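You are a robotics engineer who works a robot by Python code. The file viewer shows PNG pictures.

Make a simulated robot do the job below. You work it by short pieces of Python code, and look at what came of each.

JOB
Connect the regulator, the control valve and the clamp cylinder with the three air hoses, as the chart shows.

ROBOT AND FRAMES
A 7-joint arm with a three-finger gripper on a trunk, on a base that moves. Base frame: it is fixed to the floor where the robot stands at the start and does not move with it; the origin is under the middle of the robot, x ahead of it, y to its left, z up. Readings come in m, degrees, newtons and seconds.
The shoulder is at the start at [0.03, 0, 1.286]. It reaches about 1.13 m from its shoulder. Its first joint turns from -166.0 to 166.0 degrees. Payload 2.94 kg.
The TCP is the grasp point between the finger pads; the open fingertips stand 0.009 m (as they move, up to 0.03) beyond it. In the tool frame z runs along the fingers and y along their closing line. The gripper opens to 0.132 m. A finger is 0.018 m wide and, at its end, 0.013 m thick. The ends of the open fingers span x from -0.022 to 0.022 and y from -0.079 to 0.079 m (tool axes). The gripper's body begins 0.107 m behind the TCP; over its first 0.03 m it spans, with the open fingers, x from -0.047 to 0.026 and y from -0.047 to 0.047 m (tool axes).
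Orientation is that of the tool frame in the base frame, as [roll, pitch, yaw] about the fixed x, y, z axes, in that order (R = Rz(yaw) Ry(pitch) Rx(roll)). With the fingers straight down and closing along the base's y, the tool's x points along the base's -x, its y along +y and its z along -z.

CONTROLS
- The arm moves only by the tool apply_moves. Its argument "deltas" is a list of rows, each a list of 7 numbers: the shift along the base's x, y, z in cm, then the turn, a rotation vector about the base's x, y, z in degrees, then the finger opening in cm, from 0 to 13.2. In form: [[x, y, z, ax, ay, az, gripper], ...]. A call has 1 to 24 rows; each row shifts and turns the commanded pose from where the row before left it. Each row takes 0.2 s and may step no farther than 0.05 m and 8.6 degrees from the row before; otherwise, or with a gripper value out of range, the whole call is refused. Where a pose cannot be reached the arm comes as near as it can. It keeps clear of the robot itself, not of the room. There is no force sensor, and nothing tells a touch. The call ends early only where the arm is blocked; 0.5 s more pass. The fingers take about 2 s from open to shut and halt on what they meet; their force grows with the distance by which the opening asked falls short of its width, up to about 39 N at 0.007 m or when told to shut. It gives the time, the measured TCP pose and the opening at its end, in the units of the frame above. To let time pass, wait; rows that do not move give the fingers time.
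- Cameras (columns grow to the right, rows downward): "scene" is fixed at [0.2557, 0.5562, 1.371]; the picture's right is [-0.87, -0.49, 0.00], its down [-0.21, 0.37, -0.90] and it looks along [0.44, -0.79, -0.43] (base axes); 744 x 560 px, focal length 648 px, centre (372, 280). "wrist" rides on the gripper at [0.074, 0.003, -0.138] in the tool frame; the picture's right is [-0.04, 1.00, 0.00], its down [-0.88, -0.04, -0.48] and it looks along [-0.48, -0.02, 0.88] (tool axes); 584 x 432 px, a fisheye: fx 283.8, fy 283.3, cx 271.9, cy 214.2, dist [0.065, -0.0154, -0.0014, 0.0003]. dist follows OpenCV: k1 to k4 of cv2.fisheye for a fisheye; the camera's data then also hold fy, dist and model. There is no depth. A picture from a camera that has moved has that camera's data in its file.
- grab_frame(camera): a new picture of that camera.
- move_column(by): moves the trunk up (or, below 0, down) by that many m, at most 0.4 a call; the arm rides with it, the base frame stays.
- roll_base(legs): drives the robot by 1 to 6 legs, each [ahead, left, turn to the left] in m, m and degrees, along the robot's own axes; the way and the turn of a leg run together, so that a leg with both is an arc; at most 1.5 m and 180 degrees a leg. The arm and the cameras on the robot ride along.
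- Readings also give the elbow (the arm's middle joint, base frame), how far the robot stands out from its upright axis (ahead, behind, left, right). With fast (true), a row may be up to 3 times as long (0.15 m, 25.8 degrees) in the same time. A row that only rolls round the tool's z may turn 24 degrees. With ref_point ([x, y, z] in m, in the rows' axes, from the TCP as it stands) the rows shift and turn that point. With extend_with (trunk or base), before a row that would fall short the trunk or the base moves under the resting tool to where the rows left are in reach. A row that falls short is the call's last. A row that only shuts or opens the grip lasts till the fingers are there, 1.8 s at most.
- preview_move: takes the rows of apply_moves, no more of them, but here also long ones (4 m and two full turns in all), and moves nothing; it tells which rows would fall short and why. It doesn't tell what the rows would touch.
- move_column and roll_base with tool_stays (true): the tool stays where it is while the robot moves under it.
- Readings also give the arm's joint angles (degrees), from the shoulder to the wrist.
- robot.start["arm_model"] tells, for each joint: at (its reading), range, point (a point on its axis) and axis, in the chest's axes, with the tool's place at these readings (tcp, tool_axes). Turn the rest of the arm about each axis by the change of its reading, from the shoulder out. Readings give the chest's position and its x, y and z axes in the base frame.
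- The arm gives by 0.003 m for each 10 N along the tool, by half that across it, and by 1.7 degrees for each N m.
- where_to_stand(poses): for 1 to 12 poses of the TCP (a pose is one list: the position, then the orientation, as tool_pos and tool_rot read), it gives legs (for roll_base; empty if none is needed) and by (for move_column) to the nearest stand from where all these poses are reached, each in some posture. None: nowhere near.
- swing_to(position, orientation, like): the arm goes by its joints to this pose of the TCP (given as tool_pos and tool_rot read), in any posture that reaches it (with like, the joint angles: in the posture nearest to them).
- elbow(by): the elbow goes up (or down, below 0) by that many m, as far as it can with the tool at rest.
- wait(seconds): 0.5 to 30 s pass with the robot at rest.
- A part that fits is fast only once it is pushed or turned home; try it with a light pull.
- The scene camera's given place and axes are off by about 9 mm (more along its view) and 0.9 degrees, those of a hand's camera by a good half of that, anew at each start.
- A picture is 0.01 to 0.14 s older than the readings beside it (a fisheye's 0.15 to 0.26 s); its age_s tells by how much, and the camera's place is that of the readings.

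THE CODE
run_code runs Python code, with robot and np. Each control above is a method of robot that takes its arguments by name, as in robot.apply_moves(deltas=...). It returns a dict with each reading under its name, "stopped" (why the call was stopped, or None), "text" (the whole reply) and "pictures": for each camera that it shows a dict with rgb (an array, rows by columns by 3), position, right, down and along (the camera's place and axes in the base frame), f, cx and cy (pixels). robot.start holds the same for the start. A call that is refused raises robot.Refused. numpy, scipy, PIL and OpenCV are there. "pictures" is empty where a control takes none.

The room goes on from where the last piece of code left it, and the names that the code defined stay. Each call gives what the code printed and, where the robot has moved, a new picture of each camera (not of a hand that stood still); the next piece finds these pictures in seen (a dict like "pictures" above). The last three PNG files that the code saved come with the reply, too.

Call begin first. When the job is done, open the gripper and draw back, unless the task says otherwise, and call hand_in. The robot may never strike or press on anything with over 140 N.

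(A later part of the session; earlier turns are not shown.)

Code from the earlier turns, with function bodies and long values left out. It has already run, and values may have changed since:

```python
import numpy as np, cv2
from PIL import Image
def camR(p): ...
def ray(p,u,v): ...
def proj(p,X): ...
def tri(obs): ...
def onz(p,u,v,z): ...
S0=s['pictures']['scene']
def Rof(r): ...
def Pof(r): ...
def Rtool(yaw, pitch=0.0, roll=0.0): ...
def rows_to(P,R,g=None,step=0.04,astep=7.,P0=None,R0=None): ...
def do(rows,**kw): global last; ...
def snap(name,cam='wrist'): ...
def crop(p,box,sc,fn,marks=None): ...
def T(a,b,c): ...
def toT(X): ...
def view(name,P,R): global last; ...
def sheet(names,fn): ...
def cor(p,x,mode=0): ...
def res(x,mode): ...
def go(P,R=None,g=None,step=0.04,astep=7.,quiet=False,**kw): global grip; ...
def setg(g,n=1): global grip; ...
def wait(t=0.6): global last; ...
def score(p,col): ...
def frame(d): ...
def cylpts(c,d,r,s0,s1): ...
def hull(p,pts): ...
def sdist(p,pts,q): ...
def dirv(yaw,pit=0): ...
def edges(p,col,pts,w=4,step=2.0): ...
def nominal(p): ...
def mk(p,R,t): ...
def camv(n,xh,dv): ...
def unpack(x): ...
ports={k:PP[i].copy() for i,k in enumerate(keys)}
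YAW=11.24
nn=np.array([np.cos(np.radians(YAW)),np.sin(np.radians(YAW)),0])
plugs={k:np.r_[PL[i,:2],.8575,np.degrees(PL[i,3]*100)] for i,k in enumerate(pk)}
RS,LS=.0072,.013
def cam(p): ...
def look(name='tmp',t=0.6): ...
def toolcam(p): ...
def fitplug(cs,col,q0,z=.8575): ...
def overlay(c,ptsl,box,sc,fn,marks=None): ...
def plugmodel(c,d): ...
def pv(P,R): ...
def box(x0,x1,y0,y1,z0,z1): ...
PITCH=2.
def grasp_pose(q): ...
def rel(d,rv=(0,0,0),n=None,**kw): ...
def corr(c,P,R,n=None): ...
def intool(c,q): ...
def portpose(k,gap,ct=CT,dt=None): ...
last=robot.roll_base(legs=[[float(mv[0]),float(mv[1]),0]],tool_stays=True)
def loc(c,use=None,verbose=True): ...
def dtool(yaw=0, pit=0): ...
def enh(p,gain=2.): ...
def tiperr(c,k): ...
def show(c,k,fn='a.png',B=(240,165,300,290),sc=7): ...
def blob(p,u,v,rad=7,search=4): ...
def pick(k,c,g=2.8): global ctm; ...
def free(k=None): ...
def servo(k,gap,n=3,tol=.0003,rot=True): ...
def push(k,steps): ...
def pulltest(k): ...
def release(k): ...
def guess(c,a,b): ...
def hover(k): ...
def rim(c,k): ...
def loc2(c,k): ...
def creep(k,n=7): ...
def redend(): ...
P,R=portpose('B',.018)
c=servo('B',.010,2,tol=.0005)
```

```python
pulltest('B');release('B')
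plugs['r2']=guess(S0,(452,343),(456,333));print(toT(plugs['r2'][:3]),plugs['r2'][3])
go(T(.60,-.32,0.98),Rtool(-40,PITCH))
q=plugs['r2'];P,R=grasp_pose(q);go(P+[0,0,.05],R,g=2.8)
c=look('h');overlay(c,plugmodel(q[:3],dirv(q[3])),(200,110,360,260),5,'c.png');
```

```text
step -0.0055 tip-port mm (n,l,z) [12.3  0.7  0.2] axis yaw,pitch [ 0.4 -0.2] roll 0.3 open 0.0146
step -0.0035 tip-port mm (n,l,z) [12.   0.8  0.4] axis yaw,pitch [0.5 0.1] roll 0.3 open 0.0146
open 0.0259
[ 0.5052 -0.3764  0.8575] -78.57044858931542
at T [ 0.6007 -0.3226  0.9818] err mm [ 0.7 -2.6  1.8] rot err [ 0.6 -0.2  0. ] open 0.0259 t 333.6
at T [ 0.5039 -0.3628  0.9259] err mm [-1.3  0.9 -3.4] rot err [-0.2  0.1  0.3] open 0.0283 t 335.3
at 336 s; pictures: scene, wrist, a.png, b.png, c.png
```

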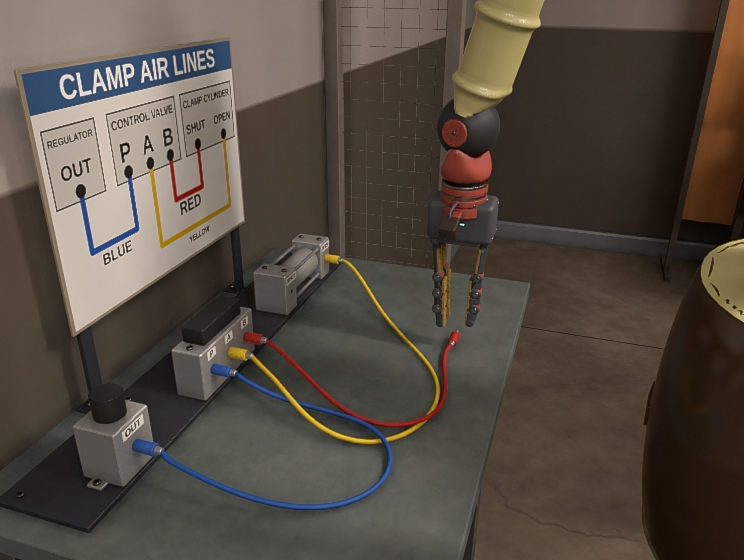

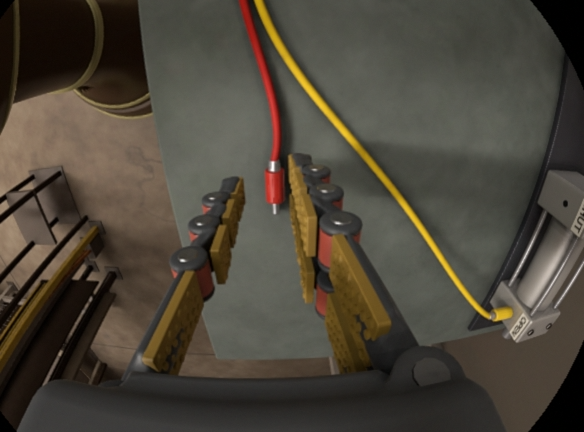

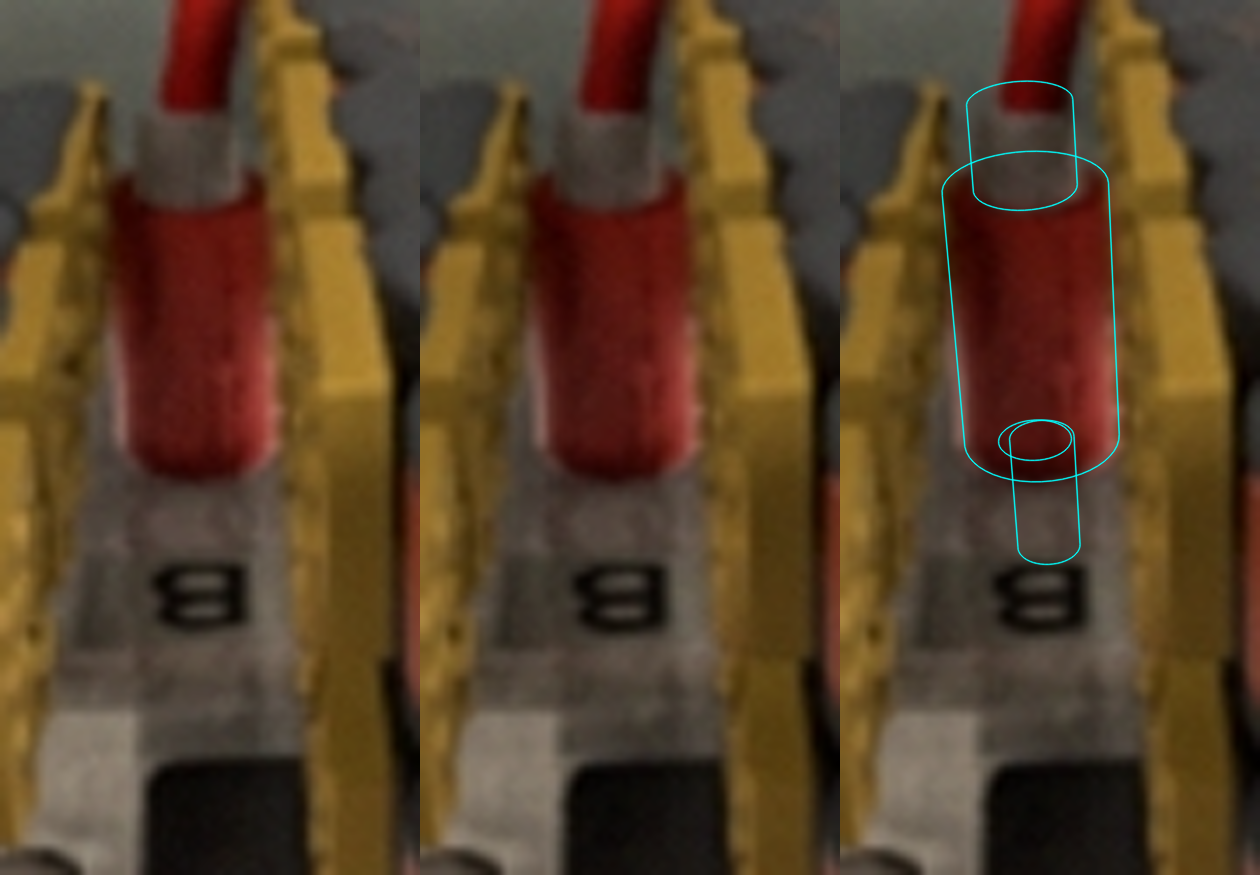

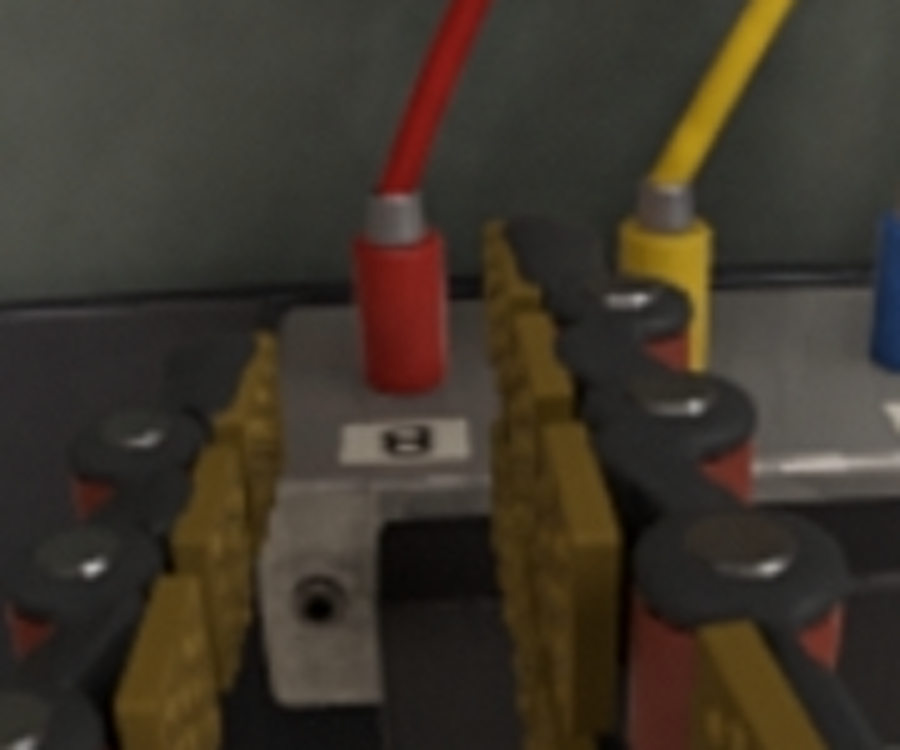

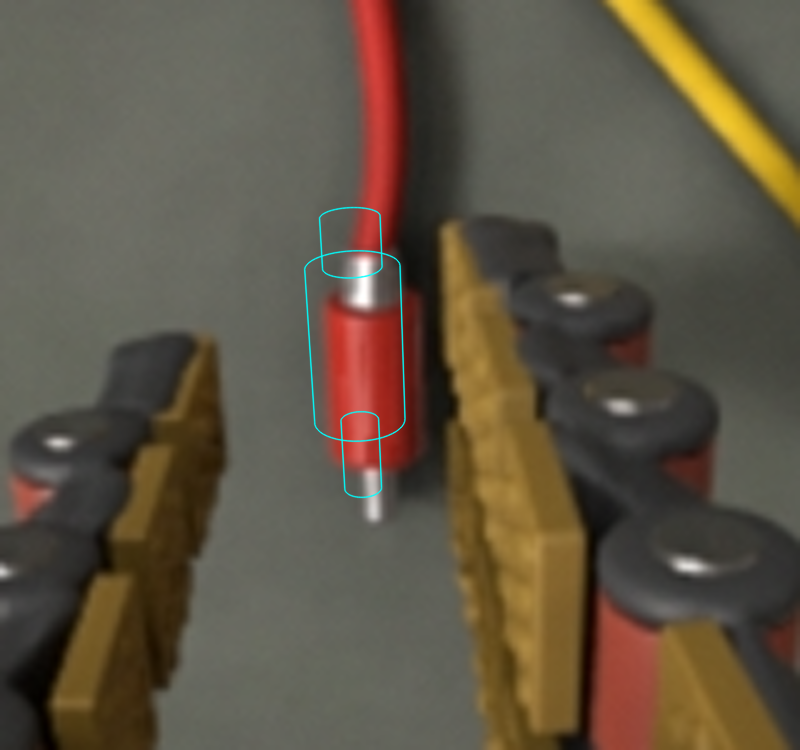

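```python
plugs['r2']=fitplug([c],'r',guess(c,(274.5,171),(275,201)));pick('r2',c)
```

```text
plug [ 0.5076 -0.3817  0.8575] -79.8 n 61 rms 0.42 mean -0.2
plug [ 0.5075 -0.3809  0.8575] -78.9 n 73 rms 0.21 mean 0.02
(array([-11.6287,  -0.0279,  29.7971]), np.float64(1.1))
plug [ 0.5084 -0.3814  0.8575] -79.0 n 73 rms 0.23 mean 0.07
(array([-12.2509,  -1.2642,  23.3254]), np.float64(0.0))
open 0.0172
open 0.0143
z of plug in tool [np.float64(23.0), np.float64(22.7)]
at 342 s; pictures: scene, wrist, a.png
```

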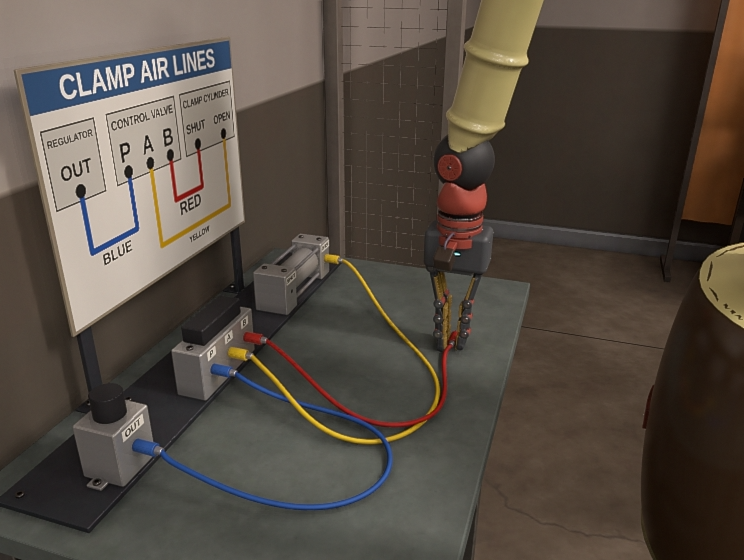

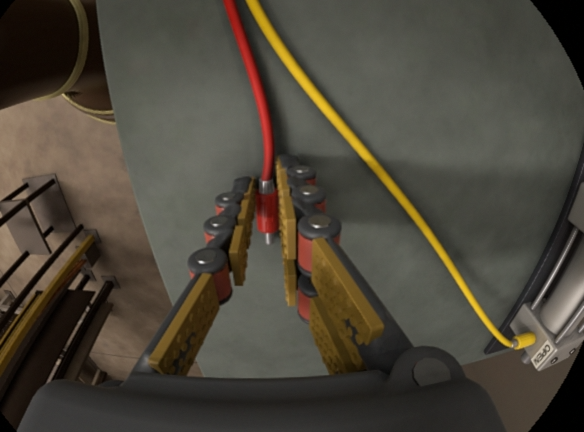

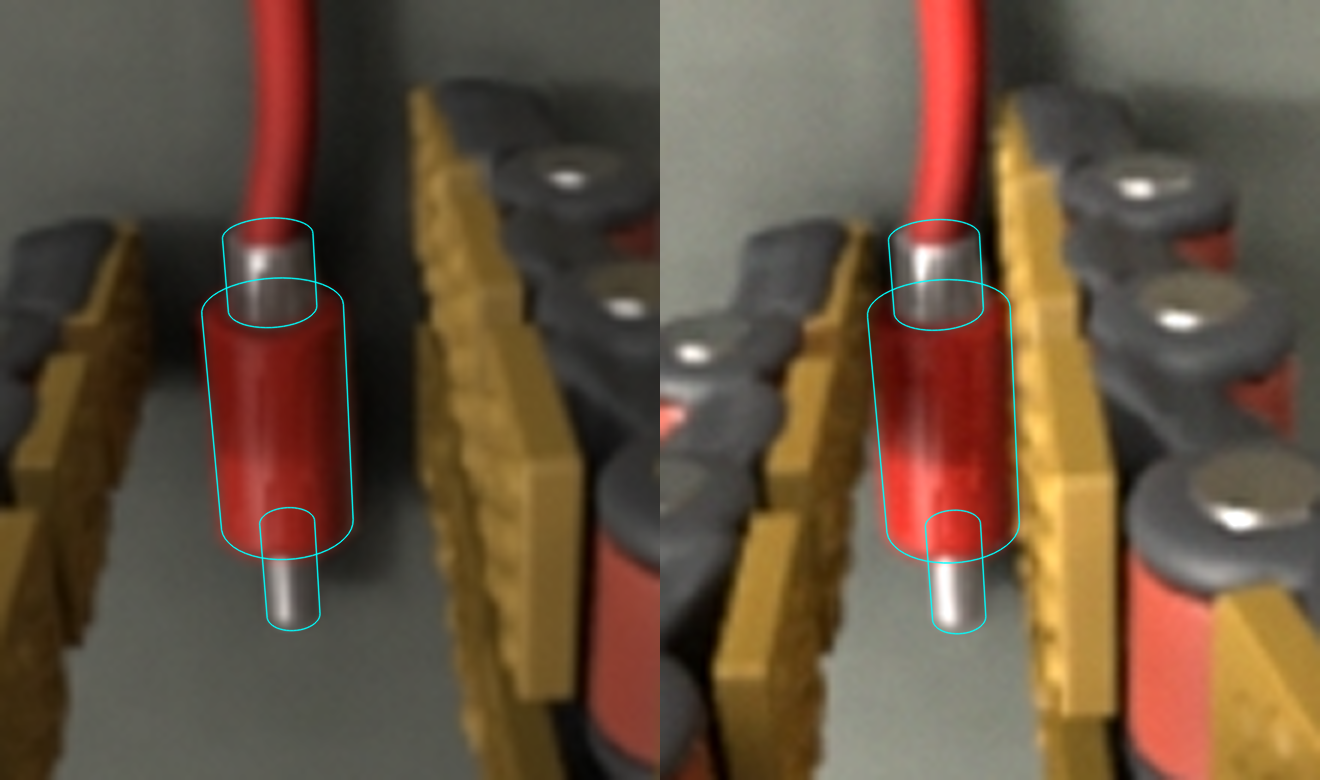

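```python
rel([0,0,.055],n=4)
P,R=portpose('SHUT',.025);pv(P,R)
go(T(0.62,-0.395,0.935),Rtool(-30,PITCH),step=.012,astep=5)
go(P+[0,0,.003],R,step=.012,astep=5)
c=loc(look('s'),use=['SHUT']);tiperr(c,'SHUT');show(c,'SHUT','b.png')
c=servo('SHUT',.010,2,tol=.0005);show(c,'SHUT','a.png');
```

```text
every row is in reach
at T [ 0.6208 -0.3953  0.9356] err mm [ 0.8 -0.3  0.6] rot err [-0.1 -0.3  0.2] open 0.0143 t 345.5
at T [ 0.7234 -0.3831  0.9188] err mm [ 0.2  1.5 -0.8] rot err [-0.1 -0.1 -0.1] open 0.0148 t 347.7
loc ['SHUT'] [ 0.1 -0.   0.1] [-0.  0.]
tip-port mm (n,l,z) [-23.9  -0.5   1.9] axis yaw,pitch [-0.1 -0.1] roll -0.1 open 0.0148
loc ['SHUT'] [ 0.2 -0.   0.2] [0.   0.01]
tip-port mm (n,l,z) [-23.8  -0.4   2. ] axis yaw,pitch [-0.1 -0.1] roll -0.1 open 0.0148
loc ['SHUT'] [ 0.2 -0.8  0.2] [-0.02  0.01]
tip-port mm (n,l,z) [-10.2   0.1   0.6] axis yaw,pitch [-0.1  0. ] roll -0.1 open 0.0148
loc ['SHUT'] [ 0.8 -0.4  0.6] [-0.01  0.02]
tip-port mm (n,l,z) [-9.7 -0.7 -0.1] axis yaw,pitch [-0.1 -0. ] roll -0.1 open 0.0148
at 352 s; pictures: scene, wrist, b.png, a.png
```

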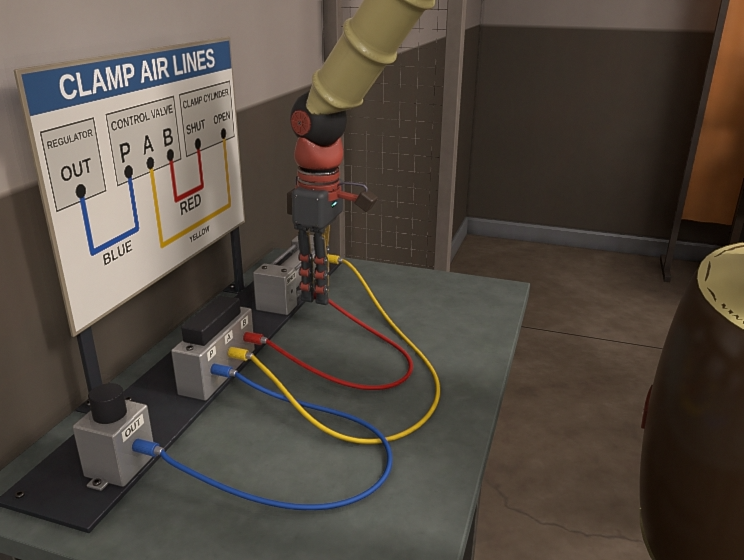

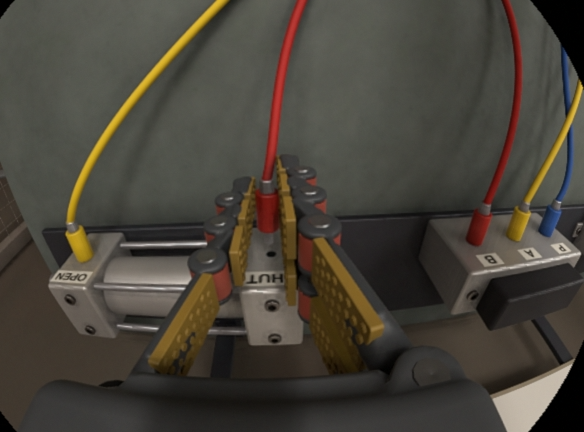

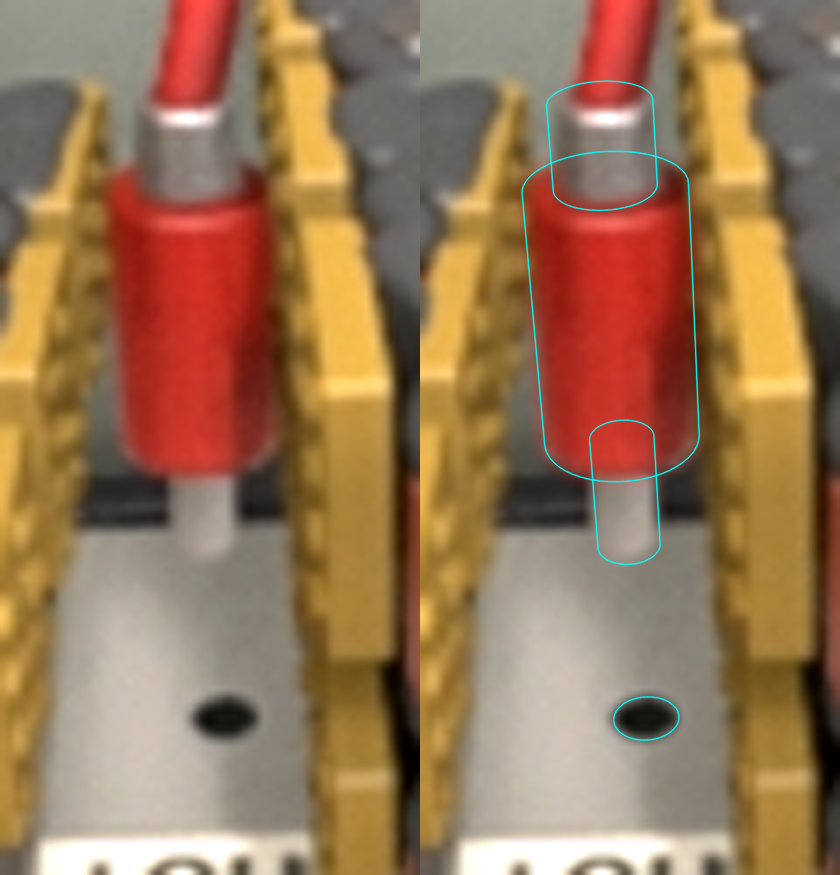

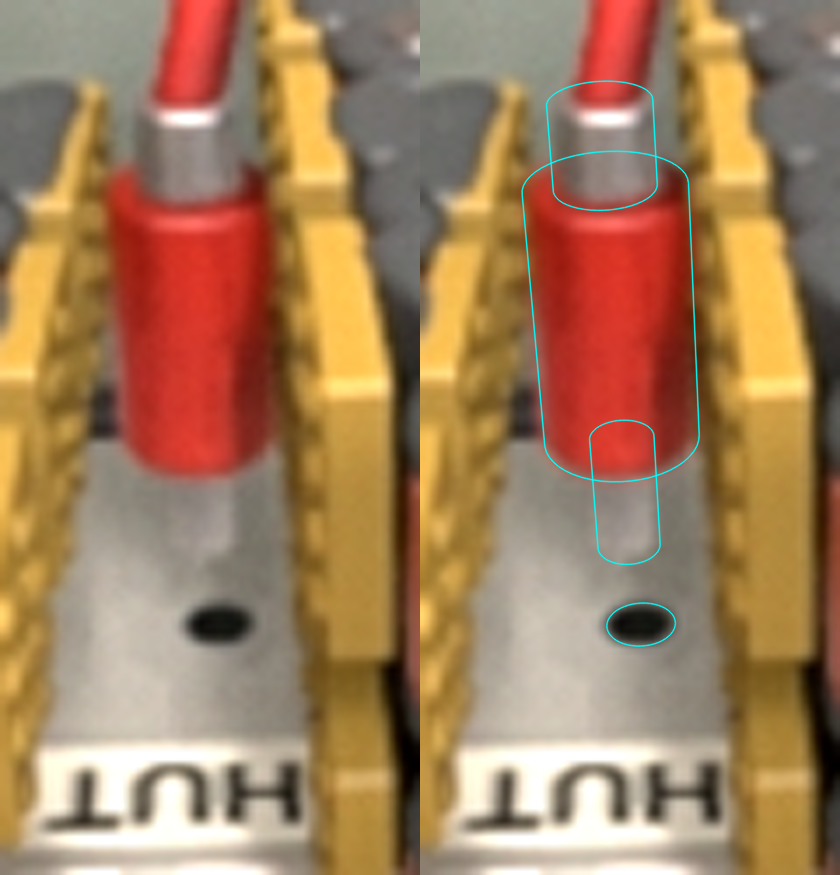

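```python
ct=np.array([-.0119,-.0008,.0228])
def push(k,steps):
    ims=[]
    for d in steps:
        rel(nn*d,n=3);c=look('s');print('step',d,end=' ');tiperr(c,k);ims.append(show(c,k,None))
    Image.fromarray(np.hstack([i[:,:420] for i in ims[-3:-1]]+[ims[-1]])).save('a.png')
creep('SHUT',9)
```

```text
['SHUT'] tip-port mm (n,l,z) [-9.6 -0.6 -0.6] axis yaw,pitch [-0.1 -0. ] roll -0.1 open 0.0148
['SHUT'] tip-port mm (n,l,z) [-6.  -0.2 -0.5] axis yaw,pitch [-0. -0.] roll -0.1 open 0.0148
['SHUT'] tip-port mm (n,l,z) [-2.   0.1 -0.5] axis yaw,pitch [-0.1 -0.1] roll -0.1 open 0.0148
['SHUT'] tip-port mm (n,l,z) [1.8 0.5 0.2] axis yaw,pitch [-0.1 -0.2] roll -0.0 open 0.0148
at 358 s; pictures: scene, wrist, a.png
```

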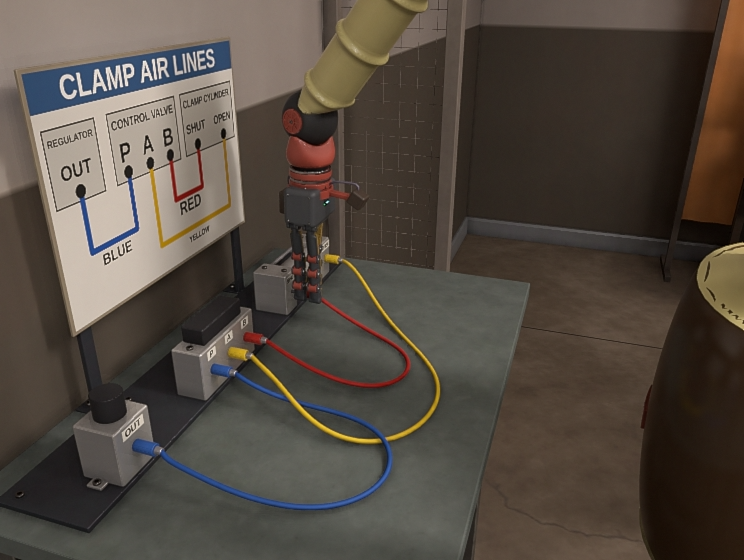

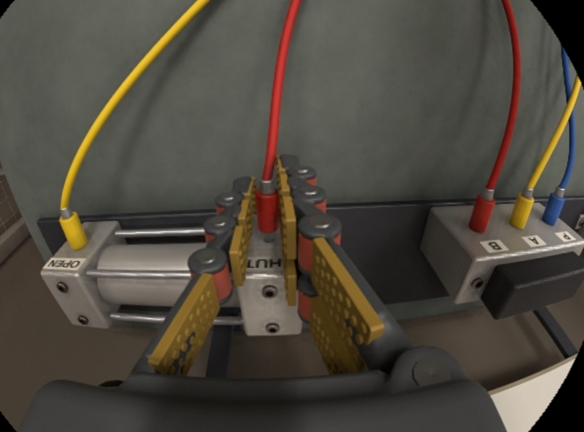

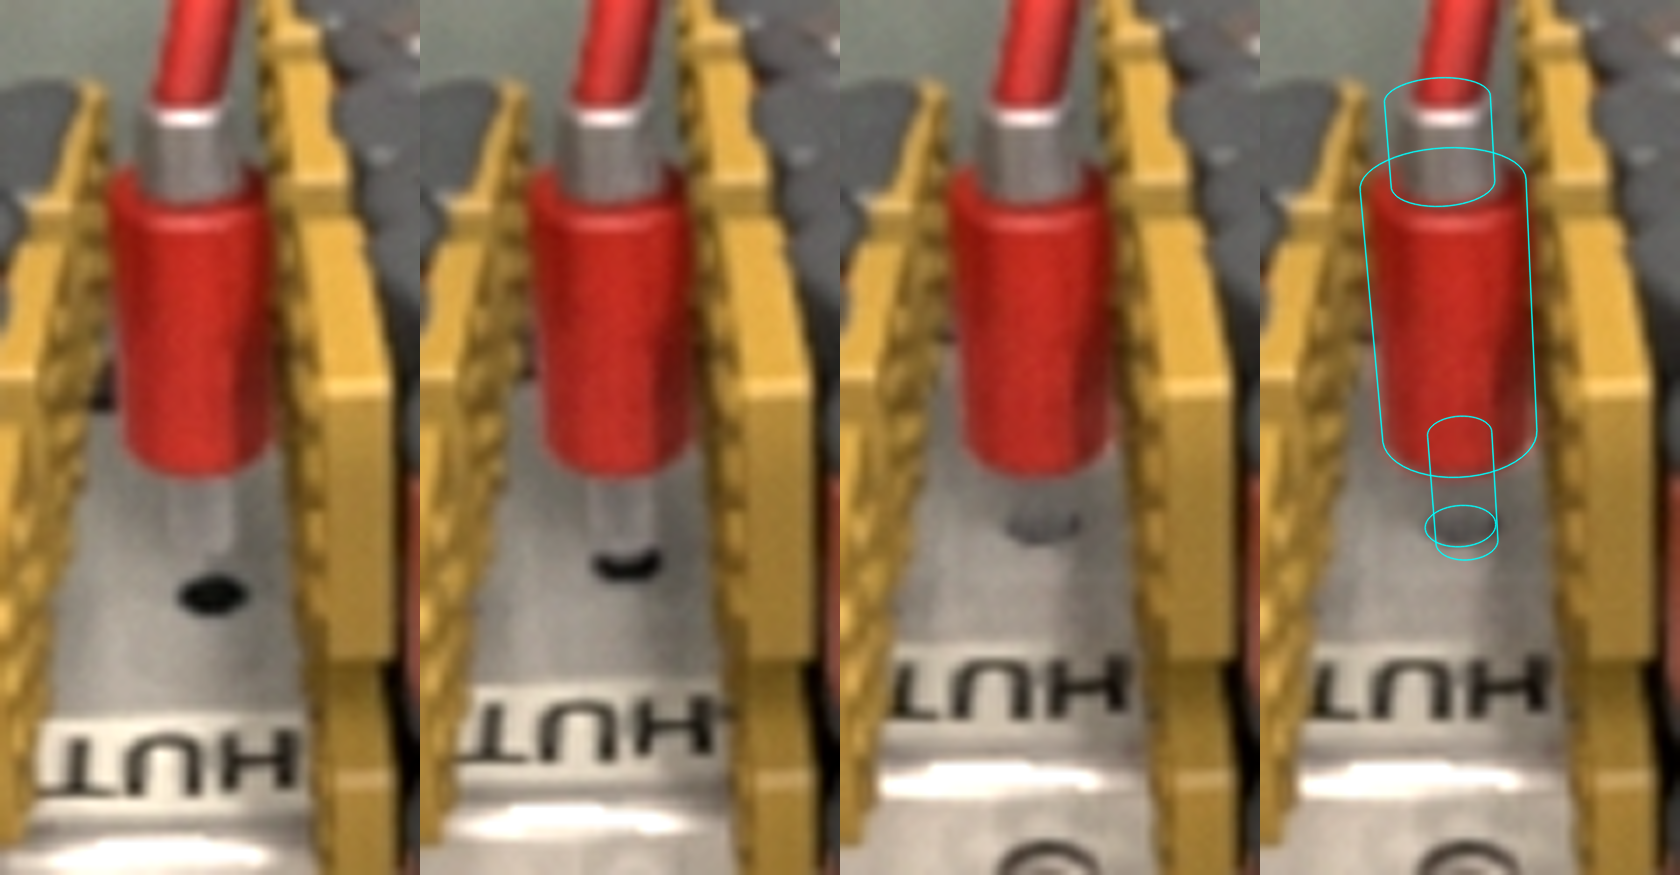

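```python
push('SHUT',[.003,.003,.002,.002,.002,.002,.002])
```

```text
step 0.003 tip-port mm (n,l,z) [3.2 0.3 0.5] axis yaw,pitch [-0.2 -0.4] roll -0.1 open 0.0148
step 0.003 tip-port mm (n,l,z) [ 6.2  1.1 -0.8] axis yaw,pitch [-0.1 -0.3] roll -0.0 open 0.0148
step 0.002 tip-port mm (n,l,z) [ 7.5  0.1 -0.8] axis yaw,pitch [ 0.  -0.5] roll -0.0 open 0.0148
step 0.002 tip-port mm (n,l,z) [8.3 0.2 0.1] axis yaw,pitch [-0.  -0.5] roll 0.0 open 0.0148
step 0.002 tip-port mm (n,l,z) [11.7  0.7 -0.4] axis yaw,pitch [ 0.  -0.5] roll 0.1 open 0.0148
step 0.002 tip-port mm (n,l,z) [12.7  0.4  0.4] axis yaw,pitch [ 0.1 -0.7] roll 0.1 open 0.0148
step 0.002 tip-port mm (n,l,z) [12.4  0.6  0.2] axis yaw,pitch [ 0.  -0.9] roll 0.1 open 0.0148
at 367 s; pictures: scene, wrist, a.png
```

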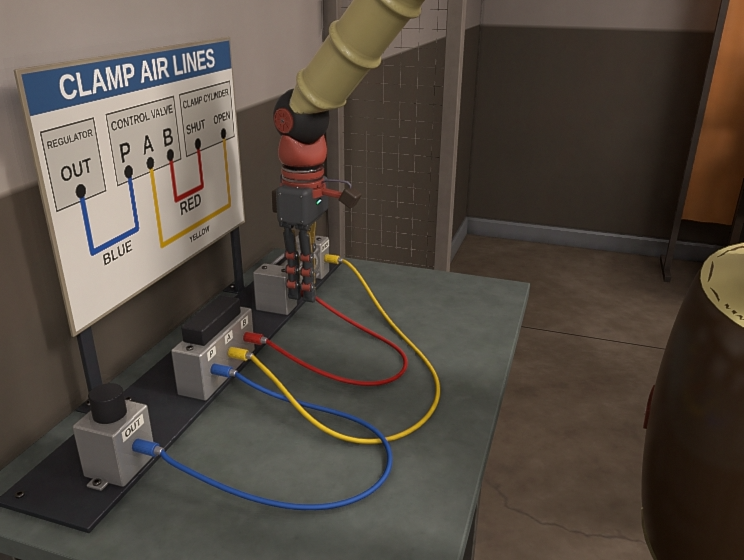

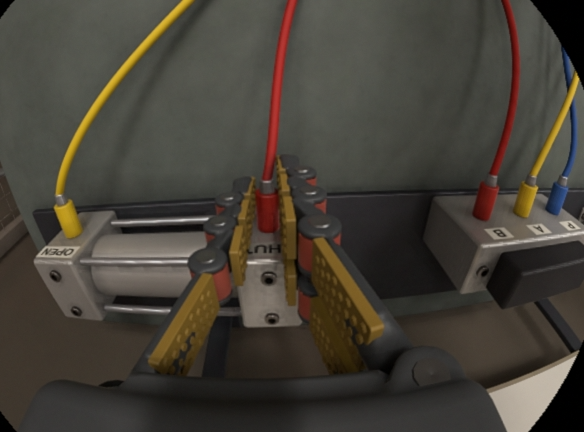

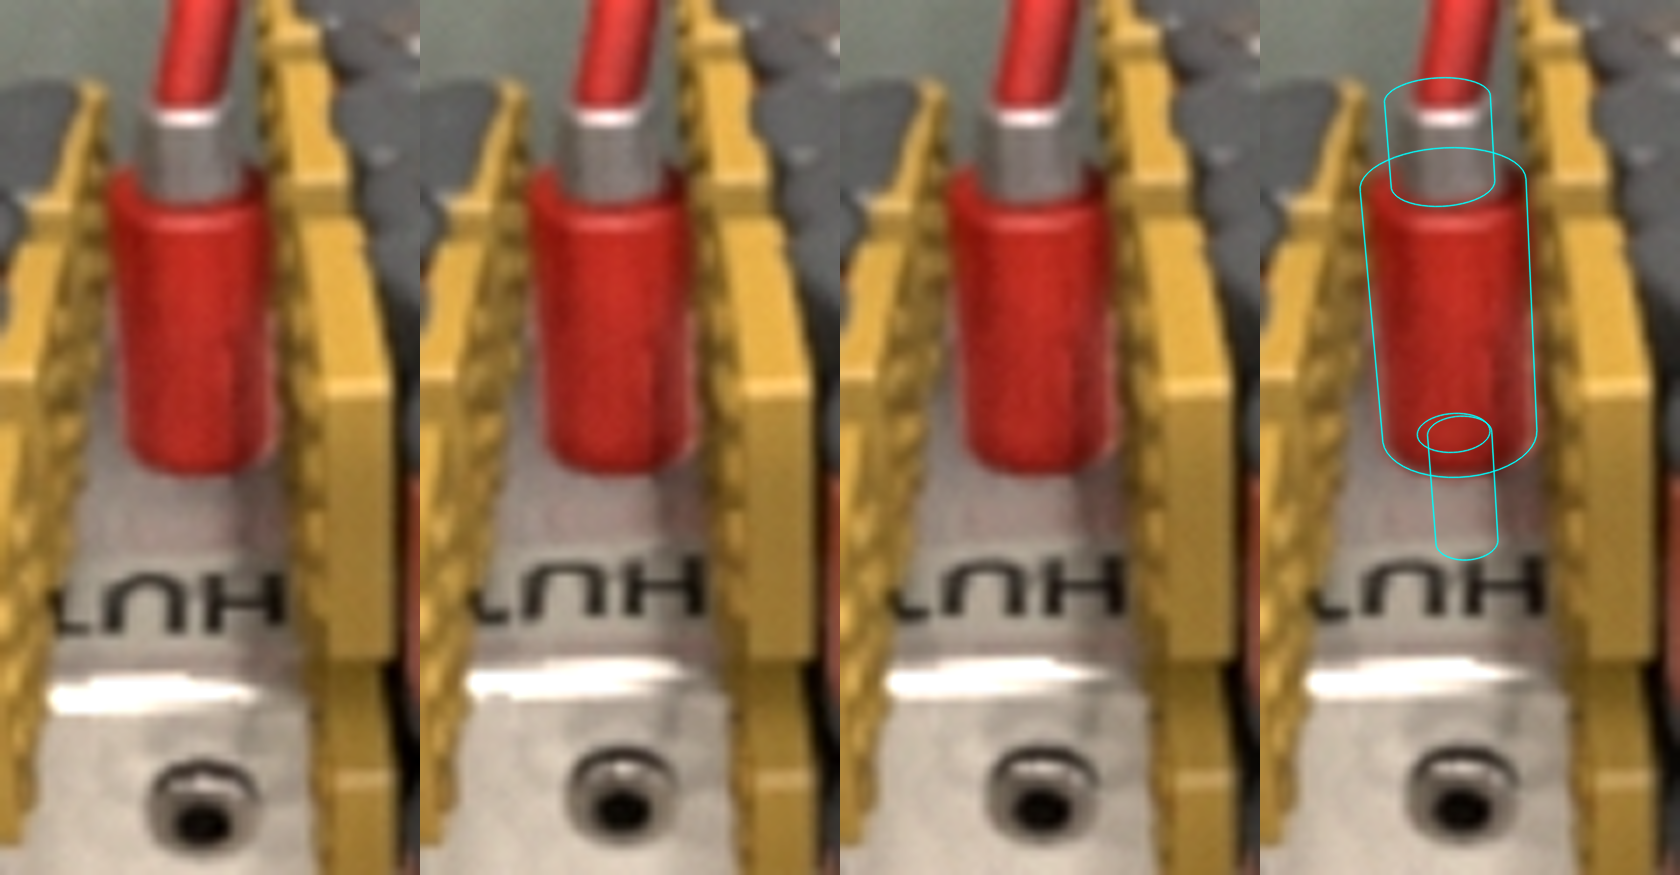

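```python
pulltest('SHUT');release('SHUT')
go(T(.73,-.40,1.03),Rtool(YAW,0));setg(8)
ims=[]
go(T(.775,-.41,1.02),Rtool(YAW-90,0))
for l,ks in [(-.41,['OPEN','SHUT']),(-.17,['B','A','P']),(0.02,['OUT'])]:
    go(T(.775,l,1.02),Rtool(YAW-90,0));c=look('fin')
    for k in ks:
        u,v=proj(c,ports[k]-nn*.012).round().astype(int)
        ims.append(overlay(enh(c,1.3),[cylpts(ports[k],nn,RS,-2*LS,0)],(u-36,v-24,u+36,v+24),7,None))
Image.fromarray(np.vstack([np.hstack(ims[:3]),np.hstack(ims[3:])])).save('c.png')
```

```text
step -0.0055 tip-port mm (n,l,z) [12.6  0.4  0.1] axis yaw,pitch [ 0.  -0.3] roll 0.0 open 0.0148
step -0.0035 tip-port mm (n,l,z) [12.6 -0.  -0.2] axis yaw,pitch [-0.   0.1] roll -0.1 open 0.0148
open 0.026
at T [ 0.73   -0.3999  1.0303] err mm [-0.   0.1  0.3] rot err [0.1 0.1 0.2] open 0.026 t 375.6
open 0.0797
at T [ 0.7742 -0.4105  1.0201] err mm [-0.8 -0.5  0.1] rot err [-0.2  0.4 -0. ] open 0.0797 t 379.7
at T [ 0.7751 -0.4097  1.0195] err mm [ 0.1  0.3 -0.5] rot err [-0.   0.   0.1] open 0.0797 t 380.2
at T [ 0.7759 -0.1689  1.0187] err mm [ 0.9  1.1 -1.3] rot err [-0.   0.   0.1] open 0.0797 t 383.0
at T [0.7734 0.0156 1.0215] err mm [-1.6 -4.4  1.5] rot err [-0.   0.   0.1] open 0.0797 t 385.2
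at 386 s; pictures: scene, wrist, a.png, b.png, c.png
```

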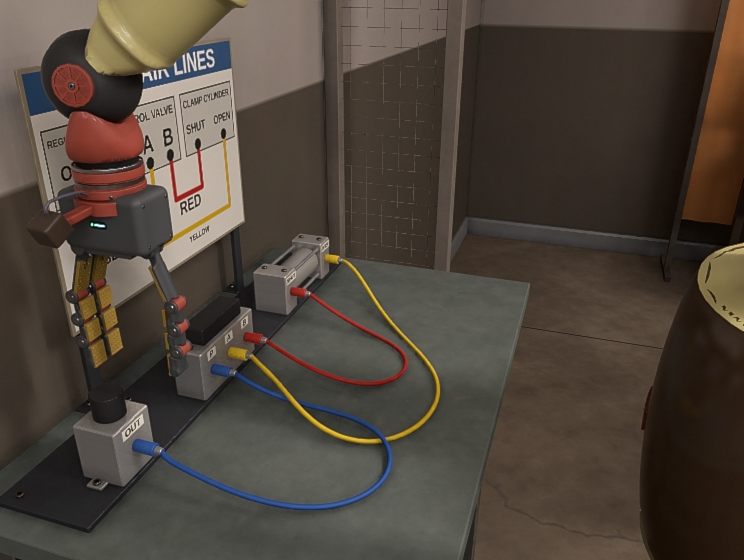

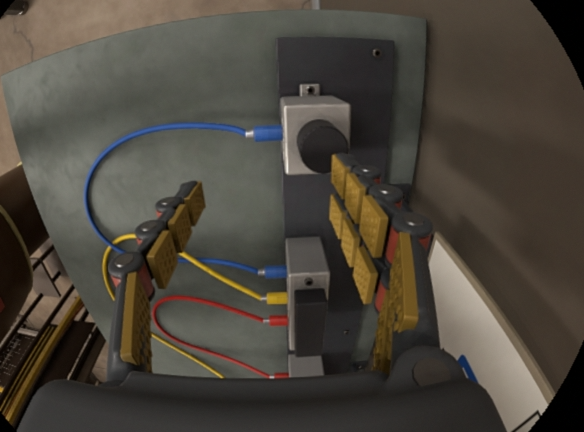

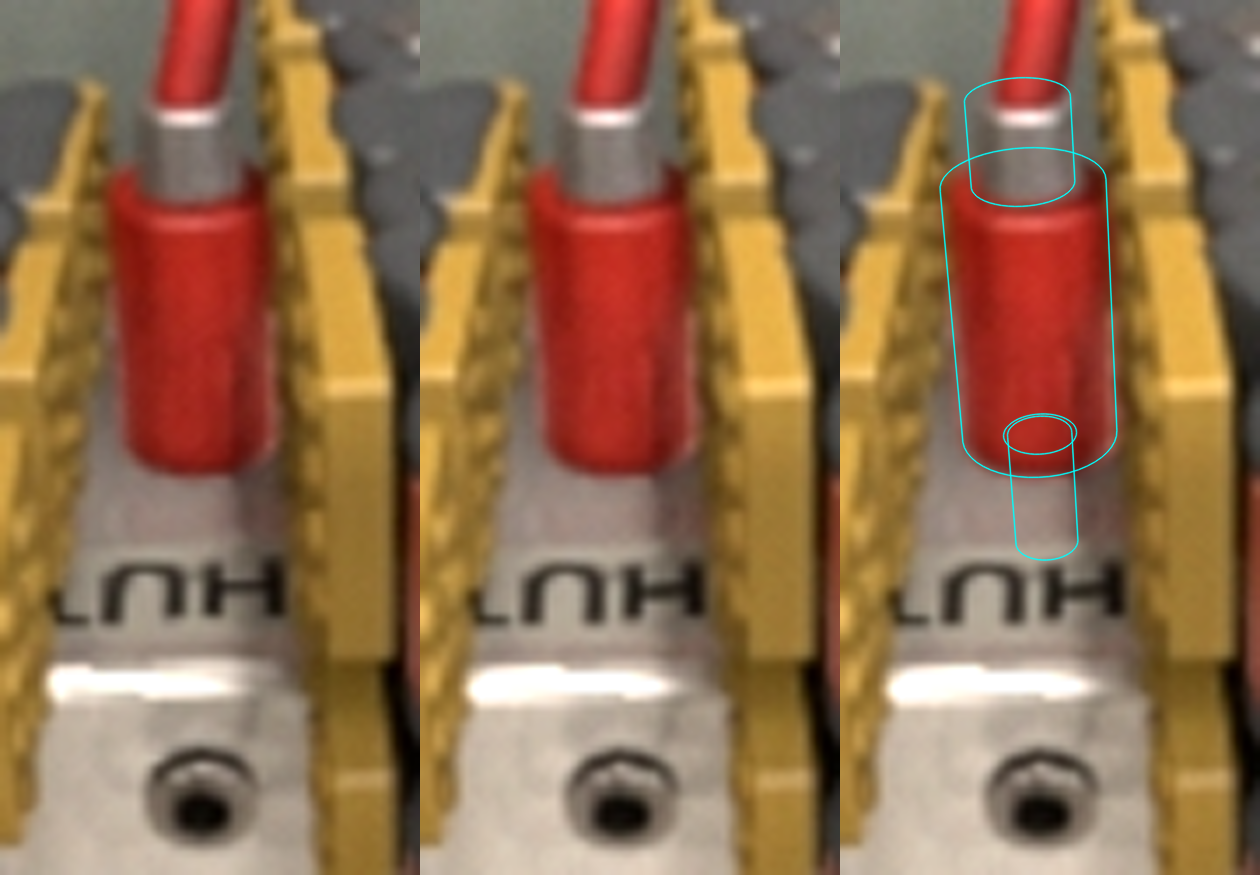

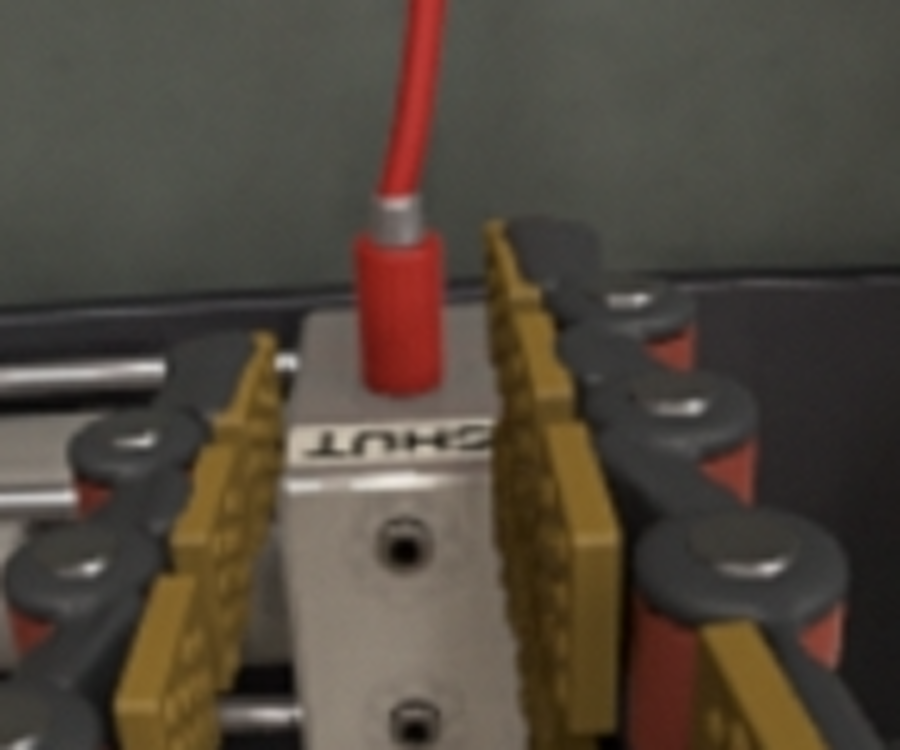

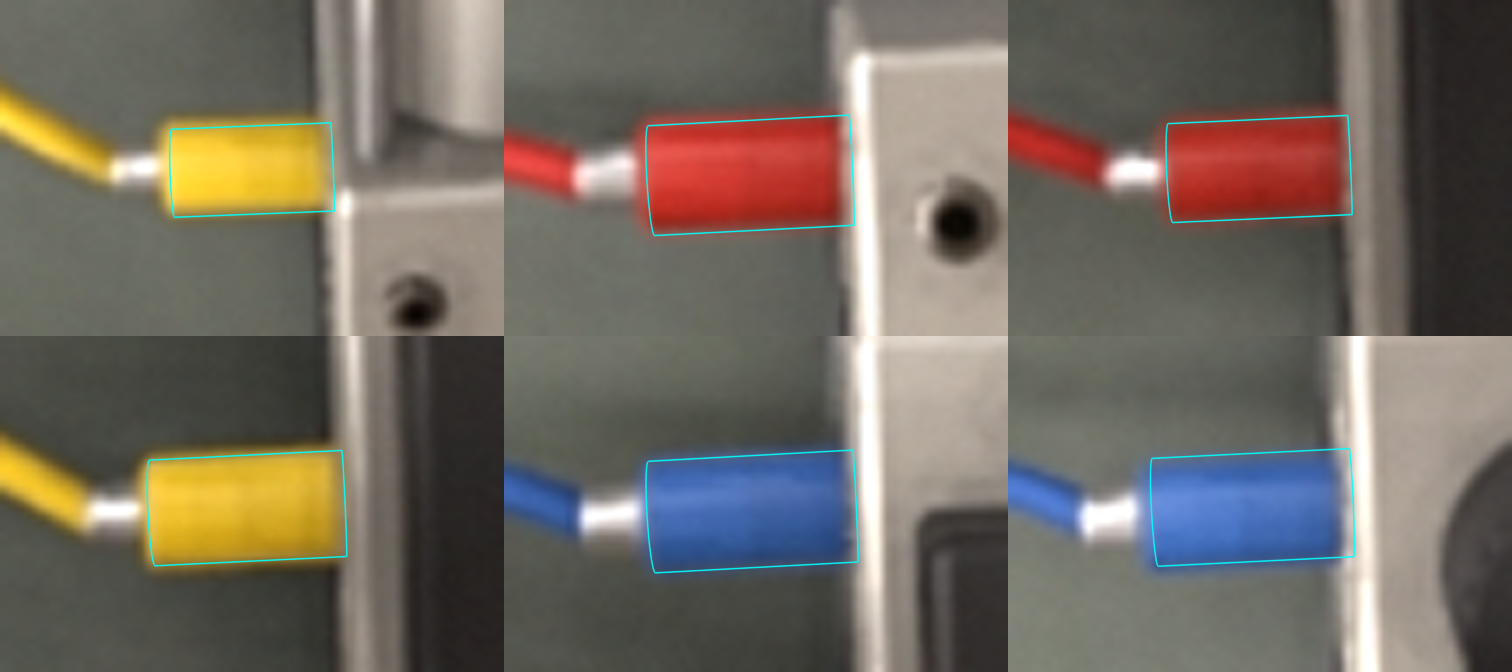

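```python
go(T(.62,-.05,1.12),Rtool(-30,0))
go(T(.52,-.25,1.18),Rtool(YAW,0),g=13.2);wait(3)
p=snap('end','scene');crop(p,(0,30,540,540),2,'a.png');print(last['text'])
```

```text
at T [ 0.6219 -0.0474  1.1213] err mm [1.9 2.6 1.3] rot err [ 0.1 -0.1 -0.1] open 0.0797 t 388.5
at T [ 0.5193 -0.2492  1.181 ] err mm [-0.7  0.8  1. ] rot err [-0.   0.1 -0. ] open 0.1317 t 390.8
t: 393.8
tool_pos: [0.5576, -0.1432, 1.1811]
tool_rot: [-180.0, -0.1, -168.8]
opening: 0.1317
joint angles: [-1.4, -2.4, 26.1, 109.0, 0.1, 47.1, -9.8]
elbow: [0.2212, -0.1511, 1.6981]
trunk travel left (down, up): [-0.35, 0.19]
robot x, y, heading: [0.068, -0.1581, 0.4]
stands out: [0.537, 0.291, 0.274, 0.271]
chest position: [0.0768, -0.157, 1.2869]
chest axes: [[1.0, 0.0027, -0.0034], [-0.0027, 1.0, -0.001], [0.0034, 0.001, 1.0]]
at 394 s; pictures: scene, wrist, a.png
```

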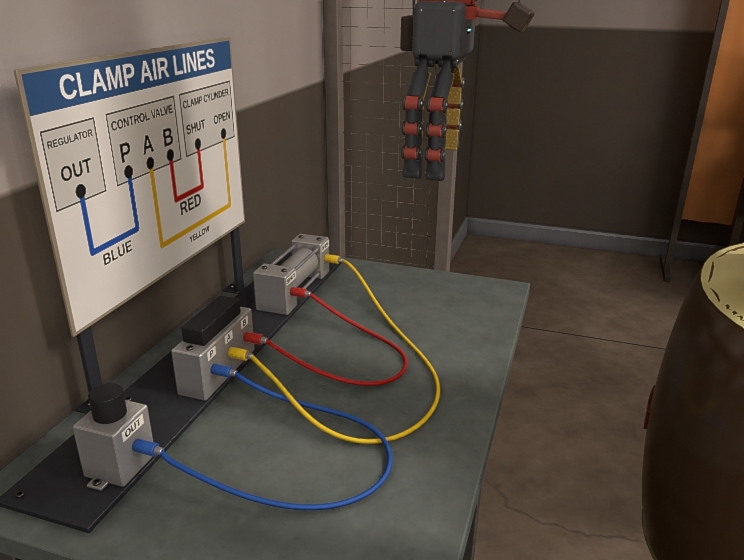

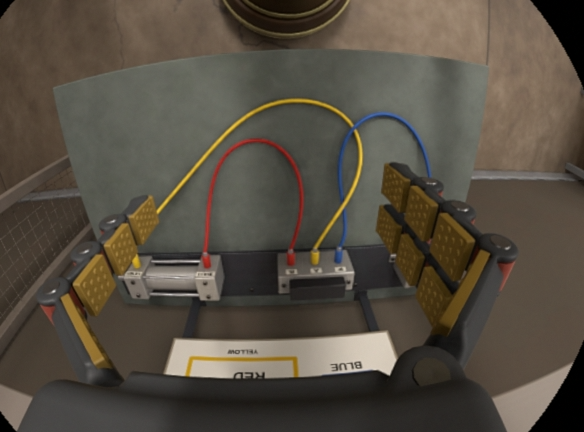

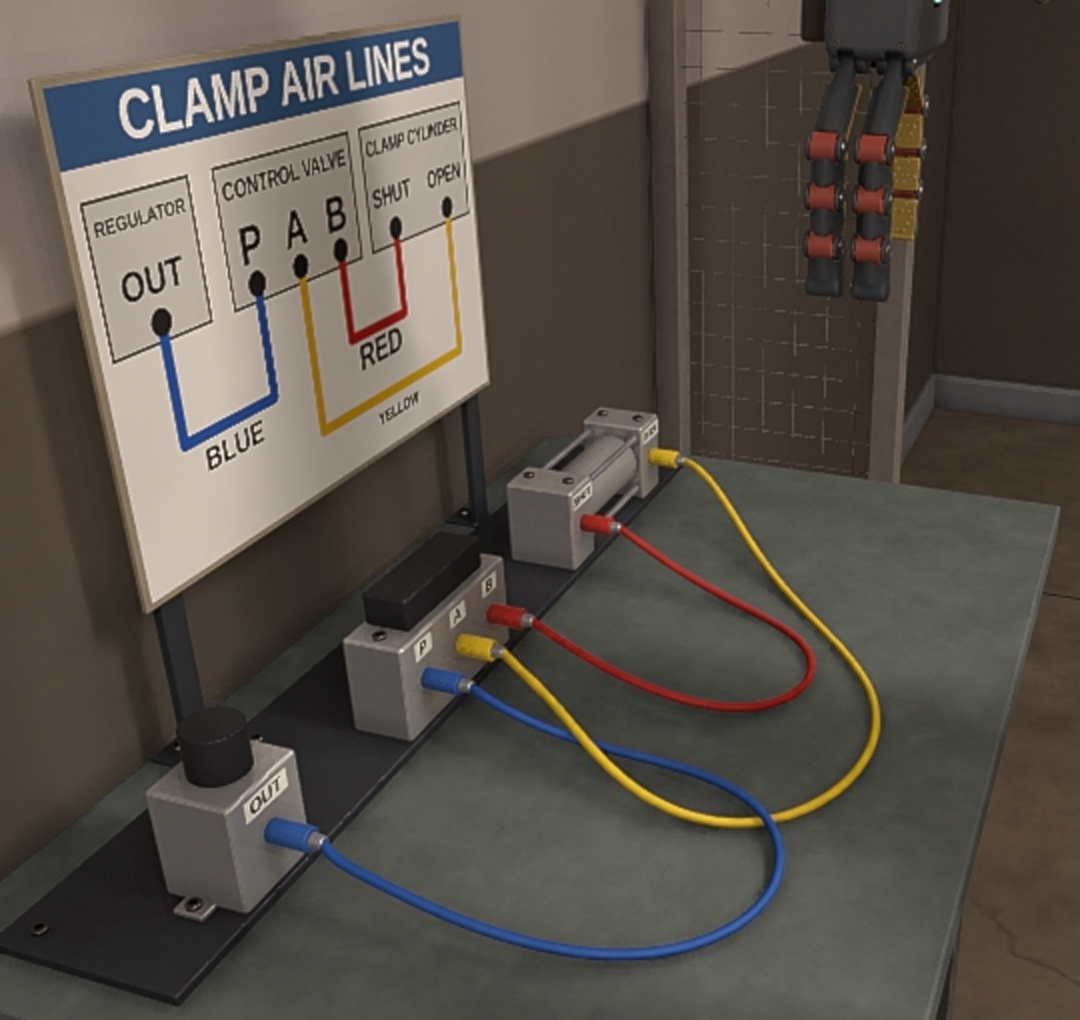

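Request:
hand_in()

```text
Handed in.
```

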